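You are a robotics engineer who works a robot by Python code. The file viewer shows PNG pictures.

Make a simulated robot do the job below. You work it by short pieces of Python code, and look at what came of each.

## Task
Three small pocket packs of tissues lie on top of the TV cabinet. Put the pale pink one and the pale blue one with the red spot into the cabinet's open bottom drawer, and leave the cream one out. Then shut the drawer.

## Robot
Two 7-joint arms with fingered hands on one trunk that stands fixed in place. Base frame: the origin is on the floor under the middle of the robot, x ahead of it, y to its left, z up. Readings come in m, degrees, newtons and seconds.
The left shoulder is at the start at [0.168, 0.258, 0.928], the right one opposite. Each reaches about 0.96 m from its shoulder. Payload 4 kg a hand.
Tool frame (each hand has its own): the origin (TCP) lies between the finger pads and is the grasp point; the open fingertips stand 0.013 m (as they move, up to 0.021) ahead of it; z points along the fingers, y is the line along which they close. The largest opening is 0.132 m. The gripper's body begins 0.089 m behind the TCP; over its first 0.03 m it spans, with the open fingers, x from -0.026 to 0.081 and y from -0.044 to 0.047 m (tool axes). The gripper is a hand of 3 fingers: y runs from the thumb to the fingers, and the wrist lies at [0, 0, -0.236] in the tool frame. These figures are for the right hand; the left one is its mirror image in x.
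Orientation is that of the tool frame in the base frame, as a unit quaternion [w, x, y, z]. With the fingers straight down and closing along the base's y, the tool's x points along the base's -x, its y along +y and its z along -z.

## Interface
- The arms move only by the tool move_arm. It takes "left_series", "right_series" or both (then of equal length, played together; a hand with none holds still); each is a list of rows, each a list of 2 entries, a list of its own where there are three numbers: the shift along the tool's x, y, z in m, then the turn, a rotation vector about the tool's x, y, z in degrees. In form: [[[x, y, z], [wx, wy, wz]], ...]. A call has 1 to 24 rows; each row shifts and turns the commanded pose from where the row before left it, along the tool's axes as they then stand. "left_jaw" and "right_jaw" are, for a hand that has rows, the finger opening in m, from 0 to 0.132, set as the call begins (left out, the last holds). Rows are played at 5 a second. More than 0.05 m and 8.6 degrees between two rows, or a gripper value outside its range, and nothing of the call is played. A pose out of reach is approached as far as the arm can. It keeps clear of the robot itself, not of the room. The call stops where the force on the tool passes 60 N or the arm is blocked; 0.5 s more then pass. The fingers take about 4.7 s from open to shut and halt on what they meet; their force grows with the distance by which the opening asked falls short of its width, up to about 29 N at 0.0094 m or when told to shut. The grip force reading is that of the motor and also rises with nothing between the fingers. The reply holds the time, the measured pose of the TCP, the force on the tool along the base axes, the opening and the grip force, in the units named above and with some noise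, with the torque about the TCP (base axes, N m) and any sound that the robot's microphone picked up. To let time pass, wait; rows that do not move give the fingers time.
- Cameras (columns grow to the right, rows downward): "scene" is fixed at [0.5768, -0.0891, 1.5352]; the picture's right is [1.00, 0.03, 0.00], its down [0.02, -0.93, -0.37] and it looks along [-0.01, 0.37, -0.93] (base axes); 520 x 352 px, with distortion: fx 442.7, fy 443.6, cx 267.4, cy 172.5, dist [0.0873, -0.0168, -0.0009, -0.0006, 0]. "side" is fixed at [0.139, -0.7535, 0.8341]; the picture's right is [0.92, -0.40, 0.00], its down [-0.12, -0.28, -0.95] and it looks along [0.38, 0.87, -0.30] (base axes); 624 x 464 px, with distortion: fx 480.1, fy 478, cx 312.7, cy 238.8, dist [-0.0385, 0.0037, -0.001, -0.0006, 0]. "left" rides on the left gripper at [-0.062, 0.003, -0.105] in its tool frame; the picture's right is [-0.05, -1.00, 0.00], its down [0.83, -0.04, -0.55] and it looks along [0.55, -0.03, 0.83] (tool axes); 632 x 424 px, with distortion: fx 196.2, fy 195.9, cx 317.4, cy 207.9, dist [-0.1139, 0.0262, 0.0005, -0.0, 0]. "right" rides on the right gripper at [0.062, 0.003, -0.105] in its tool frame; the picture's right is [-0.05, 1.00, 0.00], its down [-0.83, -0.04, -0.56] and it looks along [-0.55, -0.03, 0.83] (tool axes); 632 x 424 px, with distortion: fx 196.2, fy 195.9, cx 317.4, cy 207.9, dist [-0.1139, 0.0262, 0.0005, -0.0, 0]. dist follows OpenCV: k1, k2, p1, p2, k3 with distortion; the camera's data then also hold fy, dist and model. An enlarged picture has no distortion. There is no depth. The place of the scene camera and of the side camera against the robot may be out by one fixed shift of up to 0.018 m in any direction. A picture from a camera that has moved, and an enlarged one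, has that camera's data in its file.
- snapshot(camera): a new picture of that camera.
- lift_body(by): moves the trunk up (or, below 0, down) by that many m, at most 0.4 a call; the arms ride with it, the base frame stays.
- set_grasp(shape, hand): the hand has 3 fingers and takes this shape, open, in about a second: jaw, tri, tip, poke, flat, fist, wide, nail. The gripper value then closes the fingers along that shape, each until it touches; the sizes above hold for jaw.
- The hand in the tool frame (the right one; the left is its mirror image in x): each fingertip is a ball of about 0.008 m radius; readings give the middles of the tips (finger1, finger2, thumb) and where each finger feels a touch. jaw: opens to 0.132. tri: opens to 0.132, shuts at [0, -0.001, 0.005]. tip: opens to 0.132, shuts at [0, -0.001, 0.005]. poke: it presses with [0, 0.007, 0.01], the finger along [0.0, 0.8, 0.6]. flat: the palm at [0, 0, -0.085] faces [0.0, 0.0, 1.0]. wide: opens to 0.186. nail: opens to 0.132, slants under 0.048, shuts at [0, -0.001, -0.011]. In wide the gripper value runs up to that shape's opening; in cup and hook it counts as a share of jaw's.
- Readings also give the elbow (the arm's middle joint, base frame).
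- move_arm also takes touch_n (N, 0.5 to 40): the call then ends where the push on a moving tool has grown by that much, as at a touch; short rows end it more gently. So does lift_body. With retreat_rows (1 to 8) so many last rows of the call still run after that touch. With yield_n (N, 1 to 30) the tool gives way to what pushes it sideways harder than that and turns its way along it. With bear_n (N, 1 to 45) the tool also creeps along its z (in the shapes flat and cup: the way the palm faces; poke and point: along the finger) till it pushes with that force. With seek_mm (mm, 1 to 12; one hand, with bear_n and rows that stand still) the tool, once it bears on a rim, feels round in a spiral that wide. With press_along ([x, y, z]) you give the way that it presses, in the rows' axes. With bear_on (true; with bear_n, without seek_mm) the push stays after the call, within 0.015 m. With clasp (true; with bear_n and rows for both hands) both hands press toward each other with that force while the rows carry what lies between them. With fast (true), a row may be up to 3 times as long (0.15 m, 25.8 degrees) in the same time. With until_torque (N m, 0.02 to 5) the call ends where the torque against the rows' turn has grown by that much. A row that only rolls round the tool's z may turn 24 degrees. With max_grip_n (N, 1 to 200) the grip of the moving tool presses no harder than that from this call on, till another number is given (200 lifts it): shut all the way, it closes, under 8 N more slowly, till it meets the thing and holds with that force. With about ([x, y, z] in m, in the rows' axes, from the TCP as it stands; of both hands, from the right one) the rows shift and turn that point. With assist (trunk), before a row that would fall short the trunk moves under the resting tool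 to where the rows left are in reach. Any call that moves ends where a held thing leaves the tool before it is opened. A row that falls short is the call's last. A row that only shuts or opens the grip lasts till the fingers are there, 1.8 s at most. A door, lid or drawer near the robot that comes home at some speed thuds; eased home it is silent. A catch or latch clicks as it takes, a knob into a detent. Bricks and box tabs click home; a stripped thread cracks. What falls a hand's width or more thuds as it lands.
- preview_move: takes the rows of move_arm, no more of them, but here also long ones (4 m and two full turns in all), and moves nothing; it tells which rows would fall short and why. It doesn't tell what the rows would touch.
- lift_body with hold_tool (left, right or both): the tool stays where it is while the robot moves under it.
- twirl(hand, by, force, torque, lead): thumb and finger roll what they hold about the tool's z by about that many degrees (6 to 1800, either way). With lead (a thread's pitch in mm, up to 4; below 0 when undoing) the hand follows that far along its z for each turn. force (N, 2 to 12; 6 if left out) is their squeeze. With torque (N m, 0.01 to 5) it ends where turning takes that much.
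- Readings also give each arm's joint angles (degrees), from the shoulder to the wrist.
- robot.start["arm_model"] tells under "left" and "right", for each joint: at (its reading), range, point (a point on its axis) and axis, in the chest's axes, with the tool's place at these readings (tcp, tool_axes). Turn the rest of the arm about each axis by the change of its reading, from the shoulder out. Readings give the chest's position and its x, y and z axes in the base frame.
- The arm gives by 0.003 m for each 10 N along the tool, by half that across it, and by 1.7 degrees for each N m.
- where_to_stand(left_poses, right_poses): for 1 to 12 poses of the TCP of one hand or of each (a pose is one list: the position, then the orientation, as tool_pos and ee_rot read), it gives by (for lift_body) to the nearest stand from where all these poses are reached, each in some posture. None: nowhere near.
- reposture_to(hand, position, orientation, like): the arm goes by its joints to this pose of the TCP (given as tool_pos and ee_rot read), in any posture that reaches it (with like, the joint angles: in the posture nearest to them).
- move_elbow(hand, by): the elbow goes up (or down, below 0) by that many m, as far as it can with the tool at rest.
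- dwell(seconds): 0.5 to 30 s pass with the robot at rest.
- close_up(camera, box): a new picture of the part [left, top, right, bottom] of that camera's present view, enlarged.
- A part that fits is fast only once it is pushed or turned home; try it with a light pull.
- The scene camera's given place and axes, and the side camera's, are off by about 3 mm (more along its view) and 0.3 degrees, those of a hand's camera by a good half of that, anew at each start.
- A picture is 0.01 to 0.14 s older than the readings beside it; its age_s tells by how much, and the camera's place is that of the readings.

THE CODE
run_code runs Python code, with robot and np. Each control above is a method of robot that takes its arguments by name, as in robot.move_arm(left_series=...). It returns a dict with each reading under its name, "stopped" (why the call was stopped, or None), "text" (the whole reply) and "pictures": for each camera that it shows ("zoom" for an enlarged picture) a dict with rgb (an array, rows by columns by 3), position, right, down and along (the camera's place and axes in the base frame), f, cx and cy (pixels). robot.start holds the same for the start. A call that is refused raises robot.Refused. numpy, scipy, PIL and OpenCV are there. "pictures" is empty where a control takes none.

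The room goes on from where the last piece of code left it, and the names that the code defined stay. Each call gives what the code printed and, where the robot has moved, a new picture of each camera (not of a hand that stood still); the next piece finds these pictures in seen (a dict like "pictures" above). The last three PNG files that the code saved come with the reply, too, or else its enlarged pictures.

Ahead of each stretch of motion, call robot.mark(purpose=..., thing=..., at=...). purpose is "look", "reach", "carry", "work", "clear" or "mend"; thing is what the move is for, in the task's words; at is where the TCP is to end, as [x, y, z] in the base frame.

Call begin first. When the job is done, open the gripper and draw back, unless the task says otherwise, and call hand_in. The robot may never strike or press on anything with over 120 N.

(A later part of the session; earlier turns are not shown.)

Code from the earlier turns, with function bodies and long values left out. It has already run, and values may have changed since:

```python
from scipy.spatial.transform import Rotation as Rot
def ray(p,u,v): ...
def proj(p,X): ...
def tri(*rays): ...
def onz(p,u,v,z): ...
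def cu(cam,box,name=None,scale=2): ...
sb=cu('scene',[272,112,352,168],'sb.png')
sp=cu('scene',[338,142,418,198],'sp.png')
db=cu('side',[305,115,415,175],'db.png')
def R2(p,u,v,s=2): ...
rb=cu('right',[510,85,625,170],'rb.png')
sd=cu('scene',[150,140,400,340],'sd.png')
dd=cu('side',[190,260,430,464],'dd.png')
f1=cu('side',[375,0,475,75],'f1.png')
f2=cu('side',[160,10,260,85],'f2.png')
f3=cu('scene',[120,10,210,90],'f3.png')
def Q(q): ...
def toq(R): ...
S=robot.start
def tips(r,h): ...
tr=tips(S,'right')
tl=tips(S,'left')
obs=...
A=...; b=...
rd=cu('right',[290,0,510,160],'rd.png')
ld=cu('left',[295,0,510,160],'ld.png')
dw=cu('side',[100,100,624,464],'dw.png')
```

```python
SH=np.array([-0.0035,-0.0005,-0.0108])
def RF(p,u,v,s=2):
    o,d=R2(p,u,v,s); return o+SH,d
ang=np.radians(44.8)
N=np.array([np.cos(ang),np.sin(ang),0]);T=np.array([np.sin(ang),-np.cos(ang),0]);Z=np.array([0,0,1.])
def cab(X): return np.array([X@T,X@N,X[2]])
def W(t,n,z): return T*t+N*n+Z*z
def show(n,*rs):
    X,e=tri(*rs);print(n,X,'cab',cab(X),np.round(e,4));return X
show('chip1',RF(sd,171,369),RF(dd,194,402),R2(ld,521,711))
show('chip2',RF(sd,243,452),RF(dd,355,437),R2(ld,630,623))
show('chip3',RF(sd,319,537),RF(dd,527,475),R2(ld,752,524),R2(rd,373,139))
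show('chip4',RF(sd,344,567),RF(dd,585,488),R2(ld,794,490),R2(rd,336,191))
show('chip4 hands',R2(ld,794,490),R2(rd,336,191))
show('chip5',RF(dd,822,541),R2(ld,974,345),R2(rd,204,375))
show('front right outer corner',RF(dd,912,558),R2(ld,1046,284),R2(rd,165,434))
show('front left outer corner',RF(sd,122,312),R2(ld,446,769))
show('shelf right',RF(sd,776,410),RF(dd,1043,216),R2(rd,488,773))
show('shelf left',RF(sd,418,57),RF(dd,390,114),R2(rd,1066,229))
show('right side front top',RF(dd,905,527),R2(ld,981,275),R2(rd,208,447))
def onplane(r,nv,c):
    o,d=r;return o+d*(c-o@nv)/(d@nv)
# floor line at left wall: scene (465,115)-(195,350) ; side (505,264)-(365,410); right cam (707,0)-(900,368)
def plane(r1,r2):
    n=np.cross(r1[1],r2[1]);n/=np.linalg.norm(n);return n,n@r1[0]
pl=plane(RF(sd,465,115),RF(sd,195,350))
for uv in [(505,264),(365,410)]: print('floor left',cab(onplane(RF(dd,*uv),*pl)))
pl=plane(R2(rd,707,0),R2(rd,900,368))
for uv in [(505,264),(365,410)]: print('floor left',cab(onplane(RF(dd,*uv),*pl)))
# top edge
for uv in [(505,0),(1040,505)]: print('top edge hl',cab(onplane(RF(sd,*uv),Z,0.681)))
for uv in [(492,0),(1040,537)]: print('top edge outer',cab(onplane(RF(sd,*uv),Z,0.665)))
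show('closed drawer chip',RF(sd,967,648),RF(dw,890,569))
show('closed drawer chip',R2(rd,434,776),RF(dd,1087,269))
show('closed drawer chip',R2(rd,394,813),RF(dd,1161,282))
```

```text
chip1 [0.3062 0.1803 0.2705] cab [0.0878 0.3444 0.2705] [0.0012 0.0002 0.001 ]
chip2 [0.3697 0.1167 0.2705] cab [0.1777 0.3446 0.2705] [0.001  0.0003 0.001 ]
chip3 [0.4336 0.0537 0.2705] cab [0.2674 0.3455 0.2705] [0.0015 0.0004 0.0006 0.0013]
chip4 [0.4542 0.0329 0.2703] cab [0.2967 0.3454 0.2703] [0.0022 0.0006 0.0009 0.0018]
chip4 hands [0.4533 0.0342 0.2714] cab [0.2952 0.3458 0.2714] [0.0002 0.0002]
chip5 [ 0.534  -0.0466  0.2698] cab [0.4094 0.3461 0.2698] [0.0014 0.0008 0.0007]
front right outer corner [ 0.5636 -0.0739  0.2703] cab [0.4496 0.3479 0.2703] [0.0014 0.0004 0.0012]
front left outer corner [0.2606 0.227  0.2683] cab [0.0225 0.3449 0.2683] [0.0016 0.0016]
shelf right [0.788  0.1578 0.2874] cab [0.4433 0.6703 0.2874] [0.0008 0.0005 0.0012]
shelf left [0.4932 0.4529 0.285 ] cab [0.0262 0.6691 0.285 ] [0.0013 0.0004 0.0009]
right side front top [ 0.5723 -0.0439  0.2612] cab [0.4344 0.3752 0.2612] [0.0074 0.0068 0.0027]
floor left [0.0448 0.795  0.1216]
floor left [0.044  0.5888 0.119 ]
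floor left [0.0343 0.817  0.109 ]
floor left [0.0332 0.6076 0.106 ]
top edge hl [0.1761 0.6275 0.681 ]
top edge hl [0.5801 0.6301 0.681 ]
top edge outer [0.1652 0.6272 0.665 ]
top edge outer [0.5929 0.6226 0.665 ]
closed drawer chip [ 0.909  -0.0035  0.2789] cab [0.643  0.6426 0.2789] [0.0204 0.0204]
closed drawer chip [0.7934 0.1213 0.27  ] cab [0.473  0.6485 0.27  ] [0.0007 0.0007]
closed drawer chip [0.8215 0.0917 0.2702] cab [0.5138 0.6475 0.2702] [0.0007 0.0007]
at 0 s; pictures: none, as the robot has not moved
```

```python
from scipy.spatial.transform import Slerp
from scipy.optimize import least_squares
AM=S['arm_model']
def fk(h,q,r):
    m=AM[h];R=np.eye(3);t=np.zeros(3);pts=[]
    for i in range(7):
        p=np.array(m['point'][i]);a=np.array(m['axis'][i]);a=a/np.linalg.norm(a)
        pts.append(R@p+t)
        Ri=Rot.from_rotvec(a*np.radians(q[i]-m['at'][i])).as_matrix()
        t=t+R@(p-Ri@p);R=R@Ri
    C=np.array(r['chest axes']).T;c=np.array(r['chest position'])
    tcp=C@(R@np.array(m['tcp'])+t)+c
    Rt=C@R@np.array(m['tool_axes']).T
    return tcp,Rot.from_matrix(Rt),np.array([C@p+c for p in pts])
a,b,c=fk('left',S['left_joint angles'],S);print(a,toq(b),c)
print(fk('right',S['right_joint angles'],S)[2])
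R0=Q([0,0,1,0])
def down(yaw): return Rot.from_euler('z',yaw,degrees=True)*R0
# pack tops
def top(p,pts,z=0.7042):
    P=np.array([onplane(RF(p,*uv),Z,z) for uv in pts]);print(P)
    e=[P[(i+1)%4]-P[i] for i in range(4)]
    print([ (round(np.linalg.norm(v),4),round(np.degrees(np.arctan2(v[1],v[0]))%180,1)) for v in e]);return P.mean(0)
CB=top(sb,[(472,570),(757,458),(566,100),(288,205)]);CP=top(sp,[(446,572),(814,352),(622,103),(265,310)]);print(CB,CP)
for n,p,R in [('blue short',CB-[0,0,.008],down(-65)),('blue long',CB-[0,0,.008],down(25)),('pink',CP-[0,0,.008],down(32)),
  ('d1',W(.16,.48,.13),down(-45)),('d2',W(.28,.48,.13),down(-45)),('d1b',W(.16,.48,.13),down(45)),('d2b',W(.28,.48,.13),down(45)),('d3',W(.24,.47,.13),down(0))]:
    r=robot.where_to_stand(left_poses=[list(p)+toq(R)]);print(n,p,r['text'])
```

```text
[0.3772 0.4286 0.87  ] [np.float64(0.0020290798031525462), np.float64(-0.00029283515209764337), np.float64(0.9999978978356623), np.float64(-3.7509763072428476e-05)] [[0.1685 0.1852 0.9274]
 [0.1684 0.2587 0.9274]
 [0.1356 0.3551 0.925 ]
 [0.0843 0.5891 0.936 ]
 [0.1907 0.5769 0.997 ]
 [0.3763 0.4285 1.1064]
 [0.3765 0.4286 1.0514]]
[[ 0.1686 -0.1841  0.9274]
 [ 0.1686 -0.2577  0.9274]
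 [ 0.2625 -0.2973  0.9285]
 [ 0.4923 -0.3636  0.9451]
 [ 0.5399 -0.2638  0.9994]
 [ 0.6402 -0.0482  1.1082]
 [ 0.6405 -0.0481  1.0532]]
[[0.646  0.2694 0.7042]
 [0.6919 0.2903 0.7042]
 [0.6621 0.3544 0.7042]
 [0.6164 0.3338 0.7042]]
[(np.float64(0.0504), np.float64(24.4)), (np.float64(0.0707), np.float64(114.9)), (np.float64(0.0502), np.float64(24.2)), (np.float64(0.0709), np.float64(114.7))]
[[0.77   0.2083 0.7042]
 [0.8302 0.2467 0.7042]
 [0.803  0.2891 0.7042]
 [0.744  0.2516 0.7042]]
[(np.float64(0.0714), np.float64(32.5)), (np.float64(0.0503), np.float64(122.7)), (np.float64(0.0699), np.float64(32.4)), (np.float64(0.0505), np.float64(121.0))]
[0.6541 0.312  0.7042] [0.7868 0.249  0.7042]
blue short [0.6541 0.312  0.6962] by: 0.0
blue long [0.6541 0.312  0.6962] by: 0.0
pink [0.7868 0.249  0.6962] by: 0.0
d1 [0.4533 0.2247 0.13  ] by: 0.0
d2 [0.5379 0.1395 0.13  ] by: 0.0
d1b [0.4533 0.2247 0.13  ] by: 0.0
d2b [0.5379 0.1395 0.13  ] by: 0.0
d3 [0.5026 0.1609 0.13  ] by: 0.0
at 0 s; pictures: scene, side
```

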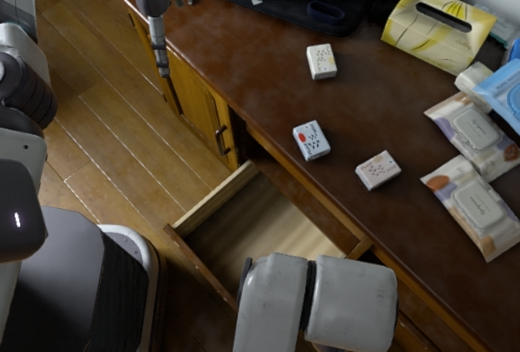

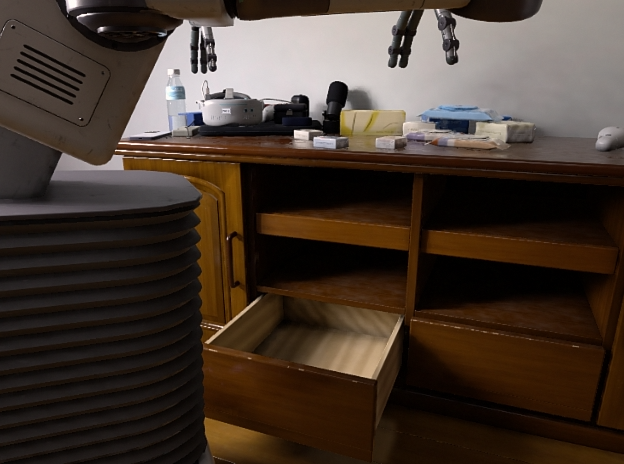

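```python
def rows_from(p0,R0_,poses):
    rows=[];p,R=np.array(p0,float),R0_
    for p1,R1 in poses:
        rows.append([list(map(float,R.inv().apply(np.array(p1)-p))),list(map(float,(R.inv()*R1).as_rotvec(degrees=True)))])
        p,R=np.array(p1,float),R1
    return rows
pL=np.array(S['left_tool_pos']);RL=Q(S['left_ee_rot'])
gb=np.array([CB[0],CB[1],0.70]);gp=np.array([CP[0],CP[1],0.70])
for yb in (-65.5,24.5):
    poses=[(gb+[0,0,.08],down(yb)),(gb,down(yb)),(gb+[0,0,.06],down(yb)),(W(.2,.48,.76),down(yb)),(W(.16,.48,.4),down(yb)),(W(.16,.48,.14),down(yb)),(W(.2,.48,.76),down(0)),(gp+[0,0,.08],down(32)),(gp,down(32))]
    r=robot.preview_move(left_series=rows_from(pL,RL,poses));print(r)
```

```text
{'stopped': None, 'text': 'left hand would fall short: row 6, 7 (row 6: joint 1, 2 at its end (1 is at the shoulder); short by 0.181 m and 0.0 degrees; another posture of the arm reaches the last pose; with assist the robot looks for a place from which the rows are in reach)\nleft fingertips at the last pose, as now bent (base frame): [[0.757, 0.317, 0.697], [0.737, 0.305, 0.697], [0.826, 0.185, 0.698]]', 'left hand would fall short': 'row 6, 7 (row 6: joint 1, 2 at its end (1 is at the shoulder); short by 0.181 m and 0.0 degrees; another posture of the arm reaches the last pose; with assist the robot looks for a place from which the rows are in reach)', 'left fingertips at the last pose, as now bent (base frame)': [[0.757, 0.317, 0.697], [0.737, 0.305, 0.697], [0.826, 0.185, 0.698]], 'pictures': {}}
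{'stopped': None, 'text': 'left hand would fall short: row 6, 7 (row 6: joint 1, 2 at its end (1 is at the shoulder); short by 0.181 m and 0.0 degrees; another posture of the arm reaches the last pose; with assist the robot looks for a place from which the rows are in reach)\nleft fingertips at the last pose, as now bent (base frame): [[0.757, 0.317, 0.697], [0.737, 0.305, 0.697], [0.826, 0.185, 0.698]]', 'left hand would fall short': 'row 6, 7 (row 6: joint 1, 2 at its end (1 is at the shoulder); short by 0.181 m and 0.0 degrees; another posture of the arm reaches the last pose; with assist the robot looks for a place from which the rows are in reach)', 'left fingertips at the last pose, as now bent (base frame)': [[0.757, 0.317, 0.697], [0.737, 0.305, 0.697], [0.826, 0.185, 0.698]], 'pictures': {}}
at 0 s; pictures: scene, side
```

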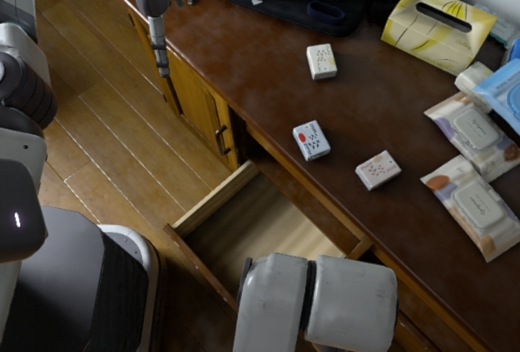

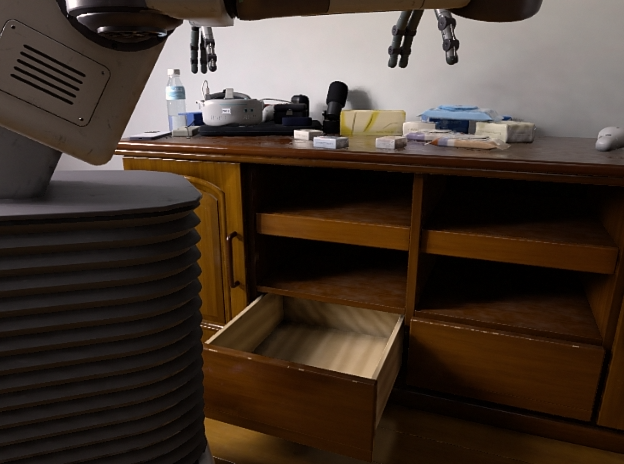

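```python
def ik(h,p,R,q0,r,ez=None):
    lo,hi=np.array(AM[h]['range']).T
    def f(q):
        a,b,c=fk(h,q,r)
        e=[*(a-p)*100,*(R.inv()*b).as_rotvec()*30,*(q-q0)*0.001]
        if ez is not None: e.append((c[3][2]-ez)*10)
        return e
    s=least_squares(f,np.clip(q0,lo+.01,hi-.01),bounds=(lo,hi));a,b,c=fk(h,s.x,r)
    return s.x,np.linalg.norm(a-p),c[3]
q0=np.array(S['left_joint angles'])
for yb in (-65.5,24.5,114.5):
  for ez in (0.95,0.88,0.82):
    q,e,el=ik('left',gb+[0,0,.09],down(yb),np.array([110,45,-60,100,-90,110,0.]),S,ez);print(yb,q.round(0),round(e,4),el)
q,e,el=ik('left',gb+[0,0,.09],down(-65.5),np.array([110,45,-60,100,-90,110,0.]),S,.88)
for s in np.linspace(0,1,11):
    a,b,c=fk('left',q0+(q-q0)*s,S);print(round(s,1),a,b.apply([0,0,1]),c[3])
yb=-65.5
for via in [(0.40,0.41,0.77),(0.45,0.35,0.77),(0.42,0.3,0.77),(0.45,0.25,0.76),(0.5,0.42,0.76)]:
    poses=[(np.array(via),down(yb*.3)),(gb+[0,0,.06],down(yb)),(gb,down(yb)),(gb+[0,0,.06],down(yb)),(W(.2,.48,.76),down(yb)),(W(.16,.48,.4),down(yb)),(W(.16,.48,.14),down(yb)),(W(.2,.48,.76),down(0)),(gp+[0,0,.08],down(32)),(gp,down(32))]
    r=robot.preview_move(left_series=rows_from(pL,RL,poses));print(via,r['text'][:200])
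```

```text
-65.5 [ 124.   60.  -83.   92.  -87.  102. -123.] 0.0 [0.3651 0.5365 0.9498]
-65.5 [ 101.   55.  -51.   92. -100.  114. -124.] 0.0 [0.3809 0.5213 0.8801]
-65.5 [  99.   54.  -49.   92. -102.  115. -124.] 0.0005 [0.382  0.5192 0.8736]
24.5 [124.  60. -83.  92. -87. 102. -33.] 0.0 [0.3651 0.5365 0.9498]
24.5 [ 101.   55.  -51.   92. -100.  114.  -34.] 0.0 [0.3809 0.5213 0.8801]
24.5 [  99.   54.  -49.   92. -102.  115.  -34.] 0.0005 [0.382  0.5192 0.8736]
114.5 [124.  60. -83.  92. -87. 102.  57.] 0.0 [0.365  0.5365 0.9498]
114.5 [ 101.   55.  -51.   92. -100.  114.   56.] 0.0 [0.3809 0.5213 0.8801]
114.5 [  99.   54.  -49.   92. -102.  115.   56.] 0.0005 [0.3819 0.5192 0.8736]
0.0 [0.3772 0.4286 0.87  ] [ 0.0041 -0.0001 -1.    ] [0.0843 0.5891 0.936 ]
0.1 [0.3898 0.4471 0.8543] [ 0.0296 -0.0897 -0.9955] [0.0819 0.5876 0.9023]
0.2 [0.4071 0.4575 0.8338] [ 0.0504 -0.1822 -0.982 ] [0.09   0.5851 0.8668]
0.3 [0.4305 0.4575 0.8112] [ 0.0609 -0.2689 -0.9613] [0.1093 0.5811 0.8331]
0.4 [0.4602 0.4462 0.7901] [ 0.0569 -0.3398 -0.9388] [0.1393 0.5757 0.805 ]
0.5 [0.4945 0.4248 0.7739] [ 0.0381 -0.385  -0.9221] [0.1781 0.5689 0.7858]
0.6 [0.5306 0.396  0.7644] [ 0.0096 -0.3951 -0.9186] [0.2227 0.5607 0.7783]
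0.7 [0.5656 0.3644 0.7619] [-0.0188 -0.363  -0.9316] [0.2694 0.5514 0.7842]
0.8 [0.5978 0.3358 0.7655] [-0.0351 -0.2849 -0.9579] [0.314  0.5414 0.804 ]
0.9 [0.627  0.3164 0.7746] [-0.0296 -0.1619 -0.9864] [0.3524 0.5312 0.8366]
1.0 [0.6541 0.312  0.79  ] [ 0.  0. -1.] [0.3809 0.5213 0.8801]
(0.4, 0.41, 0.77) left hand would fall short: row 7, 8 (row 7: joint 1, 2 at its end (1 is at the shoulder); short by 0.182 m and 0.0 degrees; another posture of the arm reaches the last pose; with assist the robot loo
(0.45, 0.35, 0.77) left hand would fall short: row 7, 8 (row 7: joint 1, 2 at its end (1 is at the shoulder); short by 0.182 m and 0.0 degrees; another posture of the arm reaches the last pose; with assist the robot loo
(0.42, 0.3, 0.77) left hand would fall short: row 7, 8 (row 7: joint 1, 2 at its end (1 is at the shoulder); short by 0.182 m and 0.0 degrees; another posture of the arm reaches the last pose; with assist the robot loo
(0.45, 0.25, 0.76) left hand would fall short: row 7, 8 (row 7: joint 1, 2 at its end (1 is at the shoulder); short by 0.182 m and 0.0 degrees; another posture of the arm reaches the last pose; with assist the robot loo
(0.5, 0.42, 0.76) left hand would fall short: row 7, 8 (row 7: joint 1, 2 at its end (1 is at the shoulder); short by 0.182 m and 0.0 degrees; another posture of the arm reaches the last pose; with assist the robot loo
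at 0 s; pictures: scene, side
```

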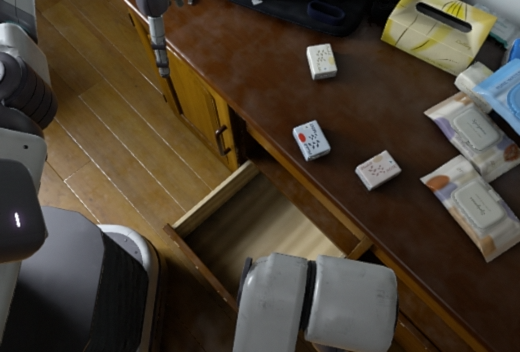

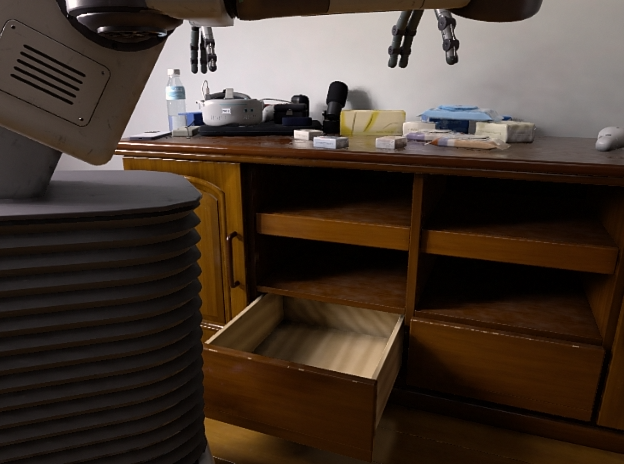

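```python
P=S['pictures']
for n,uv in [('mat edge',(130,100)),('mat edge',(128,20)),('headset',(104,60)),('strip',(130,160)),('plug',(165,135)),('phone',(160,185)),('corner',(210,190))]:
    X=onz(P['left'],*uv,0.69);print(n,X,cab(X))
for n,uv in [('cream',(321,60)),('mat',(340,36)),('wipes',(421,179)),('wipes2',(425,111)),('box',(381,38))]:
    X=onplane(RF(P['scene'],*uv,1),Z,0.695);print(n,X,cab(X))
for zz,ez in [(0.81,0.92),(0.83,0.95)]:
    q,e,el=ik('left',np.array([gb[0],gb[1],zz]),down(-65.5),np.array([110,45,-60,100,-90,110,0.]),S,ez);print(q,e)
    for s in np.linspace(0,1,11):
        a,b,c=fk('left',q0+(q-q0)*s,S);tp=a+b.apply([[0,.082,.013],[0,-.084,.013]]);print(round(s,1),a,tp[:,2].min().round(3),cab(c[3]))
```

```text
mat edge [0.4202 0.6875 0.69  ] [-0.1917  0.7826  0.69  ]
mat edge [0.5004 0.6494 0.69  ] [-0.1082  0.8126  0.69  ]
headset [0.4633 0.6986 0.69  ] [-0.1692  0.821   0.69  ]
strip [0.3331 0.7287 0.69  ] [-0.2823  0.7499  0.69  ]
plug [0.373  0.6524 0.69  ] [-0.2001  0.7244  0.69  ]
phone [0.2889 0.6927 0.69  ] [-0.2879  0.6931  0.69  ]
corner [0.2825 0.6035 0.69  ] [-0.2292  0.6257  0.69  ]
cream [0.6767 0.5089 0.695 ] [0.1157 0.8387 0.695 ]
mat [0.7204 0.5738 0.695 ] [0.1005 0.9155 0.695 ]
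wipes [0.8697 0.2319 0.695 ] [0.4482 0.7805 0.695 ]
wipes2 [0.8926 0.3853 0.695 ] [0.3556 0.9048 0.695 ]
box [0.8122 0.5696 0.695 ] [0.1681 0.9777 0.695 ]
[ 113.3409   57.1708  -65.1517   90.9067  -92.9431  110.0969 -122.9735] 2.153444107535644e-06
0.0 [0.3772 0.4286 0.87  ] 0.857 [-0.3586  0.4749  0.936 ]
0.1 [0.3916 0.4427 0.8541] 0.832 [-0.358   0.4741  0.9003]
0.2 [0.4116 0.4479 0.8344] 0.804 [-0.3483  0.4807  0.8641]
0.3 [0.4381 0.4422 0.8141] 0.777 [-0.3292  0.4947  0.8313]
0.4 [0.4702 0.4256 0.7968] 0.755 [-0.3017  0.5152  0.806 ]
0.5 [0.5054 0.3997 0.7851] 0.742 [-0.2675  0.5402  0.7916]
0.6 [0.5404 0.3685 0.7799] 0.739 [-0.2297  0.5673  0.7907]
0.7 [0.573  0.3375 0.7803] 0.743 [-0.1915  0.5936  0.8042]
0.8 [0.6022 0.3134 0.7852] 0.755 [-0.1566  0.6161  0.8317]
0.9 [0.629  0.303  0.7944] 0.772 [-0.1283  0.6322  0.8714]
1.0 [0.6541 0.312  0.81  ] 0.797 [-0.1095  0.6399  0.92  ]
[ 123.0497   57.8777  -75.3614   89.7416  -87.831   108.0552 -123.0302] 2.163053016426134e-06
0.0 [0.3772 0.4286 0.87  ] 0.857 [-0.3586  0.4749  0.936 ]
0.1 [0.3925 0.4401 0.8541] 0.831 [-0.3573  0.475   0.8986]
0.2 [0.4141 0.442  0.8351] 0.803 [-0.346   0.4832  0.8612]
0.3 [0.4425 0.4324 0.8166] 0.777 [-0.3247  0.4994  0.8285]
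0.4 [0.4761 0.4117 0.8023] 0.758 [-0.2947  0.522   0.8049]
0.5 [0.5117 0.3823 0.7941] 0.749 [-0.2585  0.5489  0.794 ]
0.6 [0.5461 0.3489 0.7923] 0.749 [-0.2195  0.577   0.7982]
0.7 [0.577  0.318  0.7953] 0.758 [-0.1817  0.603   0.8178]
0.8 [0.6045 0.297  0.8018] 0.771 [-0.1491  0.6236  0.8517]
0.9 [0.6301 0.2931 0.8122] 0.79 [-0.1252  0.6362  0.8971]
1.0 [0.6541 0.312  0.83  ] 0.817 [-0.1128  0.6388  0.9499]
at 0 s; pictures: none, as the robot has not moved
```

```python
pre=[float(gb[0]),float(gb[1]),0.82]
robot.mark(purpose='reach',thing='pale blue tissue pack with the red spot',at=[float(gb[0]),float(gb[1]),0.702])
r=robot.reposture_to(hand='left',position=pre,orientation=[float(x) for x in toq(down(-65.5))],like=[118,57,-70,90,-90,109,-123])
print(r['text'])
```

```text
time_s: 7.8
left_tool_pos: [0.6528, 0.3127, 0.8212]
left_ee_rot: [0.001, 0.542, 0.84, -0.001]
left_wrist_force: [-0.2, -0.3, -0.6]
left_ft_torque: [-0.01, 0.0, 0.0]
left_gripper_width: 0.1319
left_grasp_force: 0.1
left_shape: jaw
left_fingertips: [[-0.0123, 0.0741, 0.0054], [0.0112, 0.0741, 0.0052], [0.0006, -0.0752, 0.0043]]
left_joint angles: [119.4, 58.6, -71.2, 91.5, -89.3, 108.8, -122.6]
left_elbow: [0.3702, 0.5346, 0.9417]
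right_tool_pos: [0.6468, -0.0483, 0.8677]
right_ee_rot: [-0.001, 0.001, 1.0, -0.002]
right_wrist_force: [-0.4, -0.3, 0.4]
right_ft_torque: [-0.02, 0.0, -0.02]
right_gripper_width: 0.1317
right_grasp_force: 0.1
right_shape: jaw
right_fingertips: [[0.0123, 0.0742, 0.0045], [-0.0112, 0.0741, 0.0047], [-0.0004, -0.0757, 0.0035]]
right_joint angles: [119.7, 22.9, -64.1, 102.3, 96.4, -115.4, -9.2]
right_elbow: [0.4886, -0.364, 0.9466]
trunk travel left (down, up): [-0.014, 0.448]
chest position: [0.1397, 0.001, 0.9471]
chest axes: [[0.8714, -0.0006, -0.4906], [0.0, 1.0, -0.0011], [0.4906, 0.001, 0.8714]]
at 8 s; pictures: scene, left, side
```

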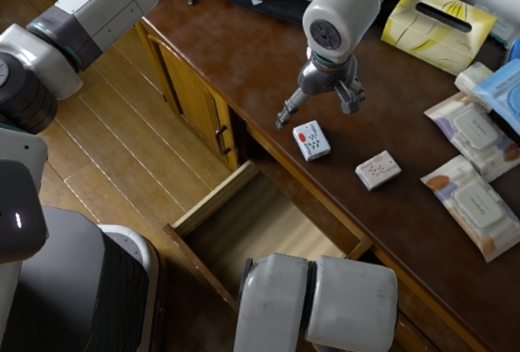

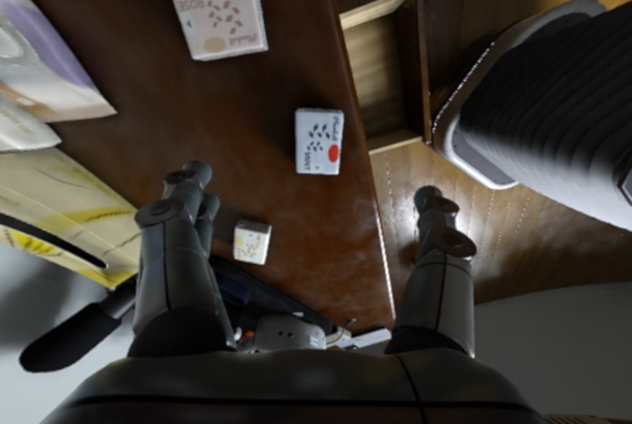

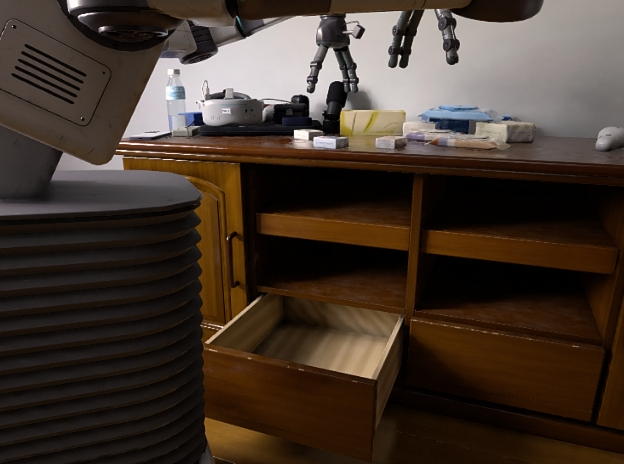

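```python
lb=cu('left',[265,100,375,182],'lb.png')
lp=cu('left',[165,0,285,75],'lp.png')
cur_p=np.array(pre);cur_R=down(-65.5)
for yd in (-65.5,-45):
    poses=[(gb,down(yb)),(gb+[0,0,.06],down(yb)),(W(.2,.48,.76),down(yb)),(W(.16,.48,.4),down(yd)),(W(.16,.48,.125),down(yd)),(W(.2,.48,.76),down(0)),(gp+[0,0,.08],down(32)),(gp,down(32)),(gp+[0,0,.06],down(32)),(W(.3,.48,.76),down(32)),(W(.28,.48,.4),down(45)),(W(.28,.48,.125),down(45))]
    print(robot.preview_move(left_series=rows_from(cur_p,cur_R,poses))['text'])
for X in [[0.646,0.2694,0.7042],[0.6919,0.2903,0.7042],[0.6621,0.3544,0.7042],[0.6164,0.3338,0.7042]]: print(proj(lb,X)*2+.5)
for X in [[0.803,0.2891,0.7042],[0.744,0.2516,0.7042]]: print(proj(lp,X)*2+.5)
```

```text
every row is in reach
left fingertips at the last pose, as now bent (base frame): [[0.494, 0.2, 0.12], [0.477, 0.183, 0.12], [0.591, 0.086, 0.121]]
every row is in reach
left fingertips at the last pose, as now bent (base frame): [[0.494, 0.2, 0.12], [0.477, 0.183, 0.12], [0.591, 0.087, 0.121]]
[861.091  138.5608]
[379.1799 113.0147]
[394.0929 746.6871]
[794.2183 765.6843]
[308.1522 599.9577]
[998.1305 514.2891]
at 8 s; pictures: scene, side, lb.png, lp.png
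```

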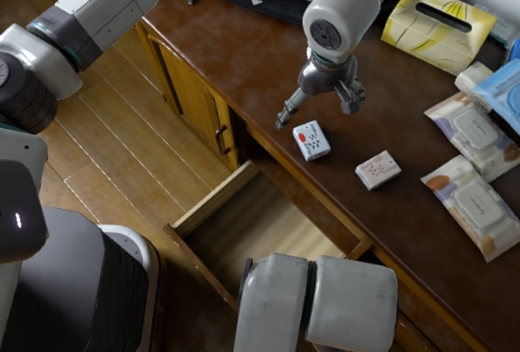

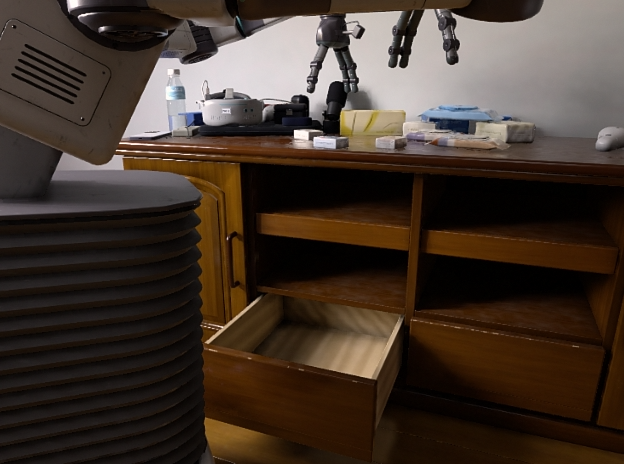

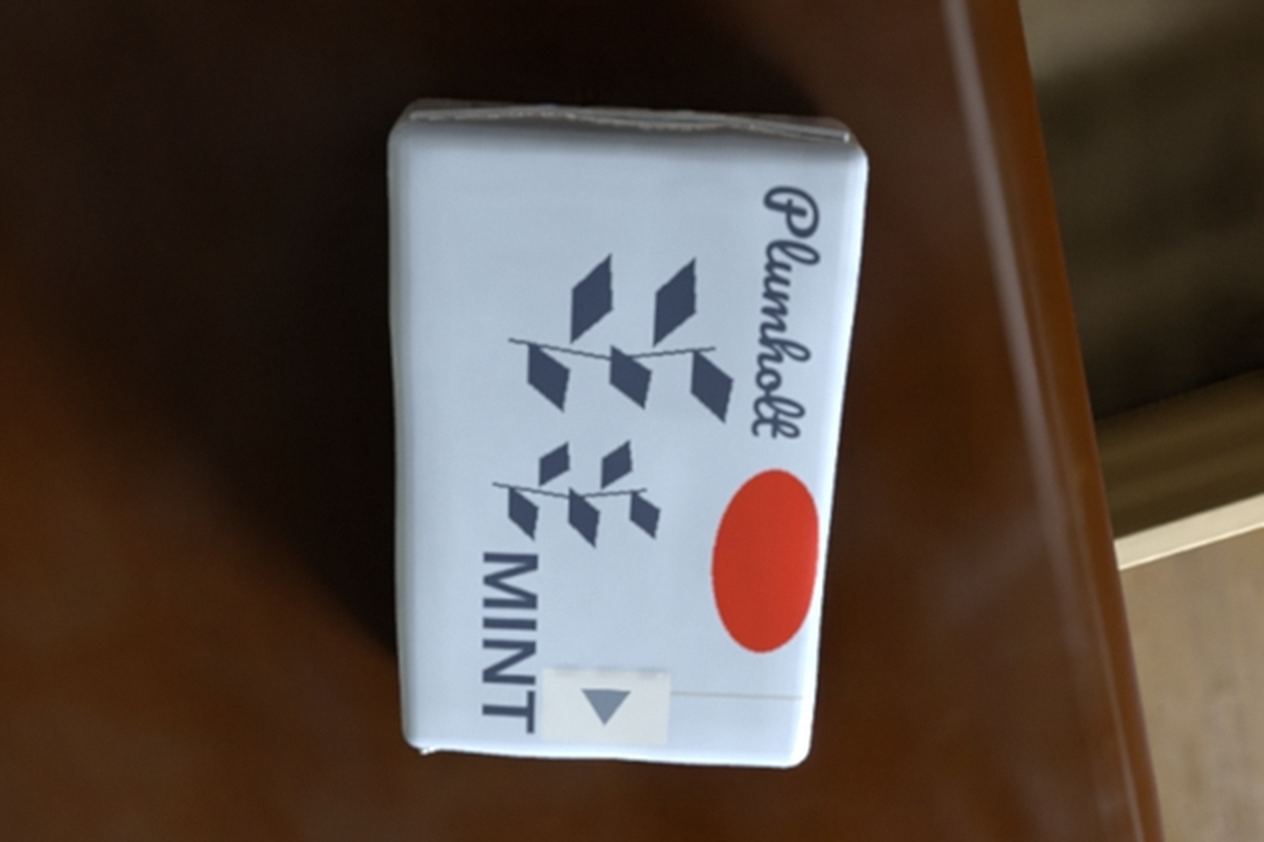

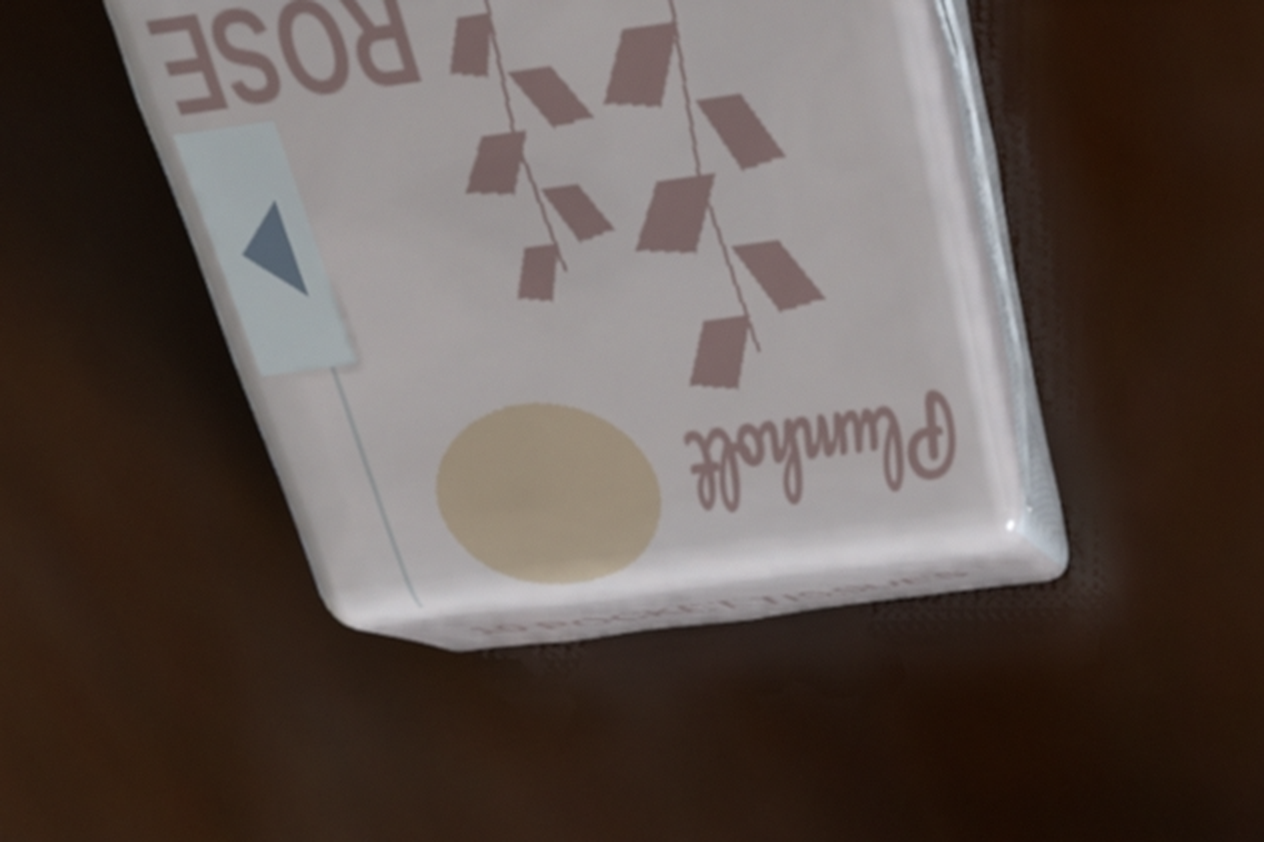

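```python
def brief(r,h='left'):
    print('t',r['time_s'],'stop',r['stopped'],'| pos',r[h+'_tool_pos'],'cab',cab(np.array(r[h+'_tool_pos'])),'F',r[h+'_wrist_force'],'w',r[h+'_gripper_width'],'g',r[h+'_grasp_force'])
    print('  q',r[h+'_joint angles'],'elbow cab',cab(np.array(r[h+'_elbow'])),'tips',r[h+'_fingertips'])
    for k in r:
        if k not in S: print('  ',k,r[k])
def ease(n,a=0.3):
    # trapezoid-like progress samples
    t=(np.arange(n*20)+.5)/(n*20);v=np.minimum(1,np.minimum(t,1-t)/a+0.08);s=np.cumsum(v);s/=s[-1];return s[19::20]
def line(p1,R1,n):
    sl=Slerp([0,1],Rot.concatenate([cur_R,R1]))
    return [(cur_p+(np.array(p1)-cur_p)*s,sl(min(s,1))) for s in ease(n)]
def go(poses,jaw=None,**kw):
    global cur_p,cur_R,last
    a=dict(left_series=rows_from(cur_p,cur_R,poses),**kw)
    if jaw is not None:a['left_jaw']=jaw
    r=robot.move_arm(**a);last=r
    if r['stopped']: cur_p,cur_R=np.array(r['left_tool_pos']),Q(r['left_ee_rot'])
    else: cur_p,cur_R=np.array(poses[-1][0]),poses[-1][1]
    brief(r);return r
gb=np.array([0.6535,0.3118,0.7045])
r=go(line(gb,down(-65.5),10),jaw=0.076)
```

```text
t 10.2 stop None | pos [0.6525, 0.3116, 0.7048] cab [0.2387 0.6826 0.7048] F [-0.3, 0.4, -0.7] w 0.0765 g 0.0
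  q [108.6, 61.4, -74.1, 95.5, -94.4, 96.8, -122.5] elbow cab [-0.1326  0.6362  0.9036] tips [[-0.0118, 0.0459, 0.0062], [0.012, 0.0461, 0.0063], [0.0002, -0.047, 0.0045]]
   left joints allow a turn about the tool's z of [50.0, -290.0]
at 10 s; pictures: scene, left, side
```

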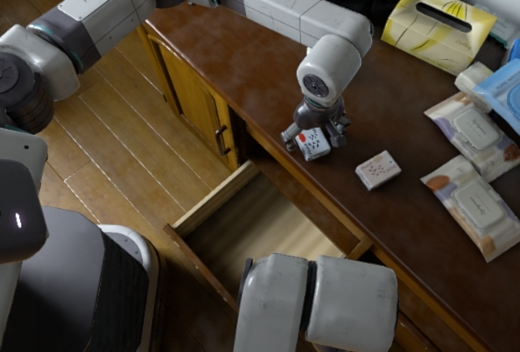

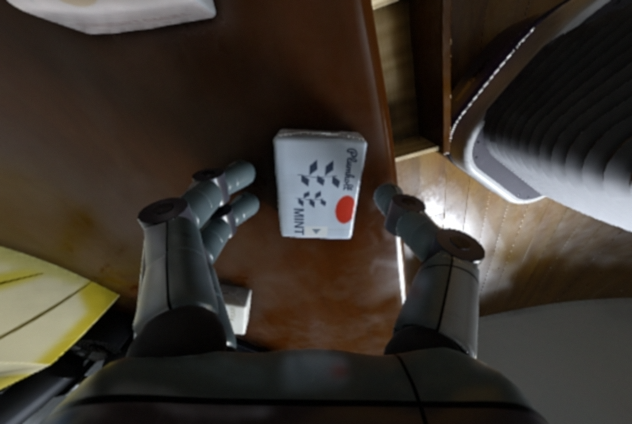

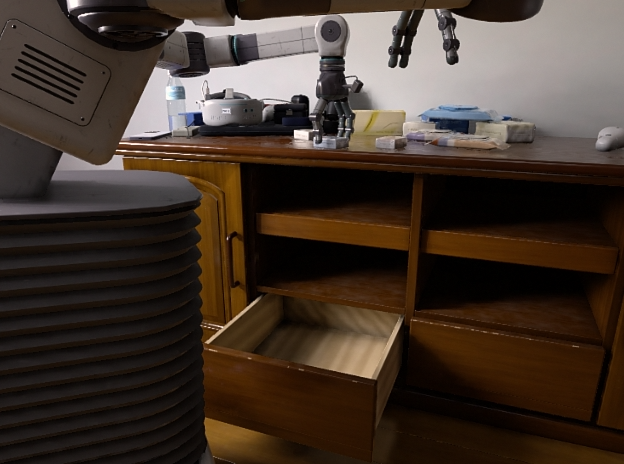

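```python
g=np.array([gb[0],gb[1],0.6995])
r=go([(g,cur_R),(g,cur_R)],jaw=0.0,max_grip_n=10)
z=cu('side',[290,90,390,165],'g1.png')
```

```text
t 11.1 stop None | pos [0.6541, 0.3119, 0.6993] cab [0.2396 0.6839 0.6993] F [-0.3, 0.6, -1.1] w 0.0583 g 0.1
  q [108.1, 61.3, -74.3, 95.5, -94.7, 96.3, -122.4] elbow cab [-0.1349  0.6325  0.9006] tips [[-0.0126, 0.0369, 0.0062], [0.0116, 0.0365, 0.006], [0.0005, -0.0375, 0.0055]]
   left joints allow a turn about the tool's z of [50.0, -290.0]
at 12 s; pictures: scene, left, side, g1.png
```

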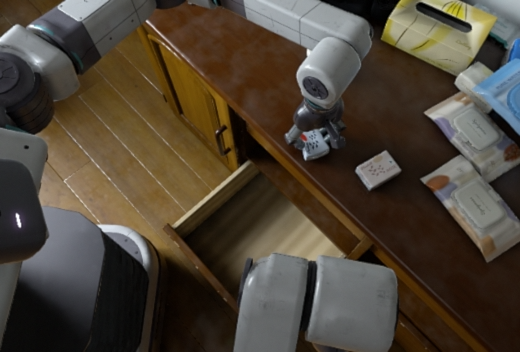

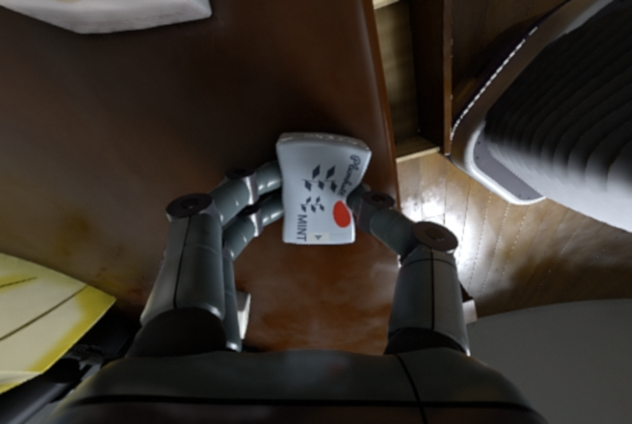

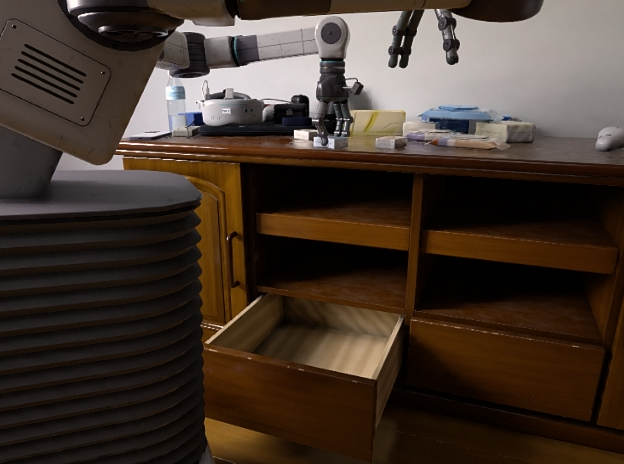

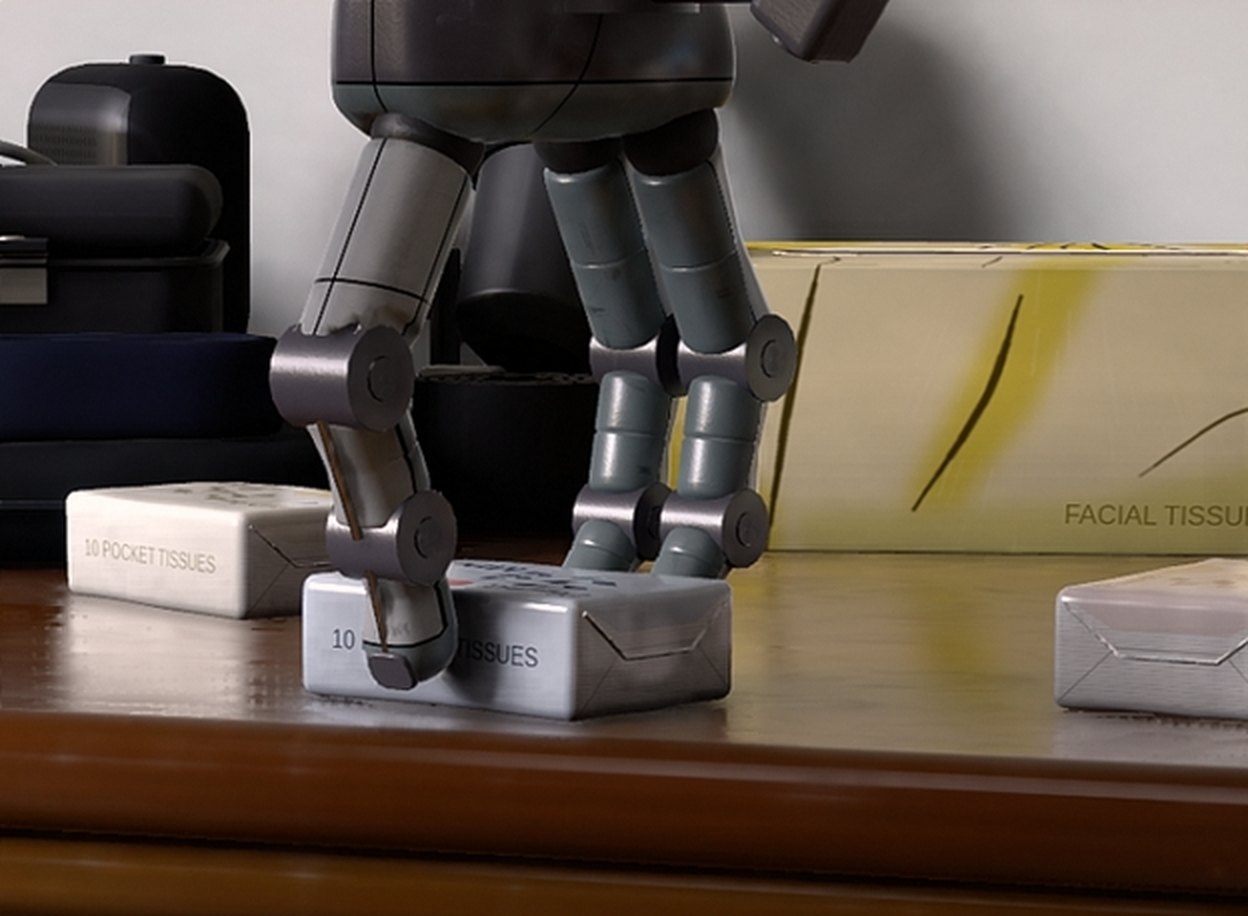

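```python
sn=robot.snapshot(camera='left');print(sn['text'])
def jac(h,q,r):
    a,b,_=fk(h,q,r);J=np.zeros((6,7))
    for i in range(7):
        d=np.zeros(7);d[i]=0.01;a2,b2,_=fk(h,q+d,r)
        J[:3,i]=(a2-a)/0.01;J[3:,i]=(b2*b.inv()).as_rotvec()/0.01
    return a,b,J
def sim(q,poses,r,sub=6):
    q=np.array(q,float);out=[]
    for p,R in poses:
        for k in range(sub):
            a,b,J=jac('left',q,r);e=np.r_[p-a,(R*b.inv()).as_rotvec()]/max(1,sub-1-k)
            q=q+np.linalg.pinv(J)@e
        out.append(q.copy())
    return out
print(sim([119.4,58.6,-71.2,91.5,-89.3,108.8,-122.6],[(g,cur_R)],last,12))
def cabdist(X):
    c=cab(X);return np.hypot(max(0,0.62-c[1]),max(0,c[2]-0.682))
def report(q,poses,r):
    for (p,R),qq in zip(poses,sim(q,poses,r)):
        a,b,c=fk('left',qq,r)
        dm=min(cabdist(c[i]+(c[i+1]-c[i])*s) for i in (2,3,4,5) for s in np.linspace(0,1,8))
        print(cab(p),qq.round(0),'el',cab(c[3]),'d',round(dm,3))
    return qq
for t,n in [(0.18,0.46),(0.29,0.46)]:
    poses=[(g+[0,0,.05],cur_R),(W(.24,.55,.75),cur_R)]+[(W(t,n,z),cur_R) for z in (.7,.6,.5,.4,.3,.2,.135)]
    report(last['left_joint angles'],poses,last)
```

```text
taken
[array([ 108.8679,   60.9787,  -76.0142,   94.3438,  -94.5136,   95.4089,
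       -122.9398])]
[0.2392 0.6834 0.7495] [ 112.   60.  -73.   94.  -93.  101. -123.] el [-0.1248  0.6368  0.9146] d 0.233
[0.24 0.55 0.75] [ 111.   59.  -72.  113.  -90.  102. -102.] el [-0.1154  0.6382  0.911 ] d 0.229
[0.18 0.46 0.7 ] [106.  64. -75. 132. -92.  96. -88.] el [-0.1508  0.6297  0.8974] d 0.215
[0.18 0.46 0.6 ] [  97.   64.  -82.  130. -105.   87.  -90.] el [-0.1548  0.6242  0.8666] d 0.169
[0.18 0.46 0.5 ] [  89.   61.  -89.  123. -117.   77.  -90.] el [-0.1455  0.6182  0.8326] d 0.108
[0.18 0.46 0.4 ] [  82.   55.  -94.  112. -125.   68.  -91.] el [-0.1261  0.6083  0.794 ] d 0.055
[0.18 0.46 0.3 ] [  75.   47.  -96.   96. -129.   58.  -93.] el [-0.0992  0.5898  0.7507] d 0.033
[0.18 0.46 0.2 ] [  68.   37.  -97.   76. -130.   47.  -98.] el [-0.0654  0.5568  0.7032] d 0.056
[0.18  0.46  0.135] [  64.   29.  -97.   59. -126.   40. -105.] el [-0.0382  0.5215  0.6701] d 0.079
[0.2392 0.6834 0.7495] [ 112.   60.  -73.   94.  -93.  101. -123.] el [-0.1248  0.6368  0.9146] d 0.233
[0.24 0.55 0.75] [ 111.   59.  -72.  113.  -90.  102. -102.] el [-0.1154  0.6382  0.911 ] d 0.229
[0.29 0.46 0.7 ] [108.  45. -77. 115. -95.  98. -87.] el [-0.0347  0.6387  0.8868] d 0.205
[0.29 0.46 0.6 ] [ 100.   45.  -83.  113. -105.   89.  -88.] el [-0.0417  0.6323  0.8492] d 0.158
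[0.29 0.46 0.5 ] [  93.   43.  -88.  107. -113.   80.  -90.] el [-0.0394  0.6208  0.812 ] d 0.097
[0.29 0.46 0.4 ] [  86.   39.  -92.   96. -119.   71.  -92.] el [-0.0282  0.6026  0.7732] d 0.045
[0.29 0.46 0.3 ] [  79.   32.  -95.   81. -123.   61.  -96.] el [-0.0088  0.574   0.7317] d 0.043
[0.29 0.46 0.2 ] [  72.   22.  -95.   59. -122.   50. -104.] el [0.0198 0.5268 0.6873] d 0.075
[0.29  0.46  0.135] [  66.   12.  -93.   38. -119.   42. -116.] el [0.0486 0.474  0.6575] d 0.112
at 15 s; pictures: none, as the robot has not moved
```

```python
def ik3(p,R,q0,r,q3):
    lo,hi=np.array(AM['left']['range']).T
    def f(q):
        a,b,c=fk('left',q,r)
        return [*(a-p)*100,*(R.inv()*b).as_rotvec()*30,(q[2]-q3)*0.02]
    s=least_squares(f,np.clip(q0,lo+.01,hi-.01),bounds=(lo,hi));return s.x
def jpath(qa,qb,r):
    for s in np.linspace(0,1,9):
        a,b,c=fk('left',qa+(qb-qa)*s,r)
        dm=min(cabdist(c[i]+(c[i+1]-c[i])*u) for i in (2,3,4,5) for u in np.linspace(0,1,8))
        print('  ',cab(a),'z',cab(b.apply([0,0,1])),'el',c[3],'d',round(dm,3))
qa=sim(last['left_joint angles'],[(g+[0,0,.05],cur_R),(W(.22,.50,.73),down(-55))],last)[-1];print(qa)
for q3 in (-60,-45,-30):
    qb=ik3(W(.17,.48,.19),down(-45.2),np.array([40,25,-45,70,-90,40,-90.]),last,q3);print(qb.round(1));jpath(qa,qb,last)
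```

```text
[109.0332  59.6342 -73.1449 122.0796 -89.9219  99.6023 -83.281 ]
[  43.9   36.6  -60.    75.2 -142.1   56.2  -96.5]
   [0.22 0.5  0.73] z [-0.  0. -1.] el [0.3654 0.5354 0.9043] d 0.222
   [0.2554 0.5168 0.6806] z [ 0.0466 -0.0282 -0.9985] el [0.3729 0.5253 0.8733] d 0.191
   [0.2818 0.5317 0.623 ] z [ 0.0818 -0.043  -0.9957] el [0.3749 0.5145 0.8401] d 0.146
   [0.2972 0.543  0.5579] z [ 0.1035 -0.0463 -0.9935] el [0.3708 0.5032 0.8055] d 0.089
   [0.3002 0.5488 0.4867] z [ 0.1107 -0.0409 -0.993 ] el [0.3605 0.4912 0.7708] d 0.057
   [0.2894 0.5469 0.4114] z [ 0.1029 -0.0302 -0.9942] el [0.3437 0.4787 0.7372] d 0.016
   [0.2641 0.5358 0.3347] z [ 0.0807 -0.0176 -0.9966] el [0.3209 0.4657 0.7058] d 0.033
   [0.2242 0.5138 0.2597] z [ 0.0456 -0.0065 -0.9989] el [0.2923 0.4522 0.6778] d 0.063
   [0.17 0.48 0.19] z [-0.  0. -1.] el [0.2585 0.4383 0.6543] d 0.099
[  34.8   32.4  -45.    76.3 -148.9   60.3 -103.8]
   [0.22 0.5  0.73] z [-0.  0. -1.] el [0.3654 0.5354 0.9043] d 0.222
   [0.2594 0.5167 0.6839] z [ 0.0608 -0.0206 -0.9979] el [0.3741 0.5235 0.8695] d 0.188
   [0.2902 0.5317 0.6299] z [ 0.1092 -0.0322 -0.9935] el [0.3756 0.5109 0.8317] d 0.15
   [0.3099 0.5436 0.5679] z [ 0.1416 -0.0348 -0.9893] el [0.3693 0.4974 0.7925] d 0.096
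   [0.3161 0.5505 0.4984] z [ 0.1554 -0.0298 -0.9874] el [0.3547 0.4833 0.7535] d 0.053
   [0.3066 0.5501 0.4227] z [ 0.1483 -0.02   -0.9887] el [0.3321 0.4685 0.7166] d 0.02
   [0.2795 0.5399 0.3435] z [ 0.1194 -0.0091 -0.9928] el [0.3017 0.4532 0.6834] d 0.049
   [0.234  0.5172 0.2643] z [ 0.0692 -0.0011 -0.9976] el [0.2644 0.4373 0.6556] d 0.085
   [0.17 0.48 0.19] z [-0.  0. -1.] el [0.2214 0.4209 0.6346] d 0.129
[  26.7   25.7  -30.    77.6 -156.7   64.  -112.5]
   [0.22 0.5  0.73] z [-0.  0. -1.] el [0.3654 0.5354 0.9043] d 0.222
   [0.2655 0.5154 0.6882] z [ 0.0794 -0.0116 -0.9968] el [0.3767 0.5206 0.8655] d 0.184
   [0.3028 0.5292 0.6392] z [ 0.1458 -0.0201 -0.9891] el [0.3787 0.5046 0.8227] d 0.141
   [0.3286 0.5411 0.5817] z [ 0.1935 -0.0222 -0.9808] el [0.3705 0.4876 0.7781] d 0.097
   [0.3394 0.5496 0.515 ] z [ 0.2168 -0.017  -0.9761] el [0.3515 0.4696 0.7342] d 0.044
   [0.3315 0.5519 0.4391] z [ 0.211  -0.0066 -0.9775] el [0.3222 0.4508 0.6937] d 0.035
   [0.3018 0.5441 0.3562] z [ 0.1727  0.004  -0.985 ] el [0.2835 0.4313 0.6591] d 0.07
   [0.2481 0.5215 0.2708] z [ 0.1015  0.0082 -0.9948] el [0.2367 0.4112 0.6325] d 0.1
   [0.17 0.48 0.19] z [-0. -0. -1.] el [0.1837 0.3906 0.6157] d 0.14
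at 15 s; pictures: none, as the robot has not moved
```

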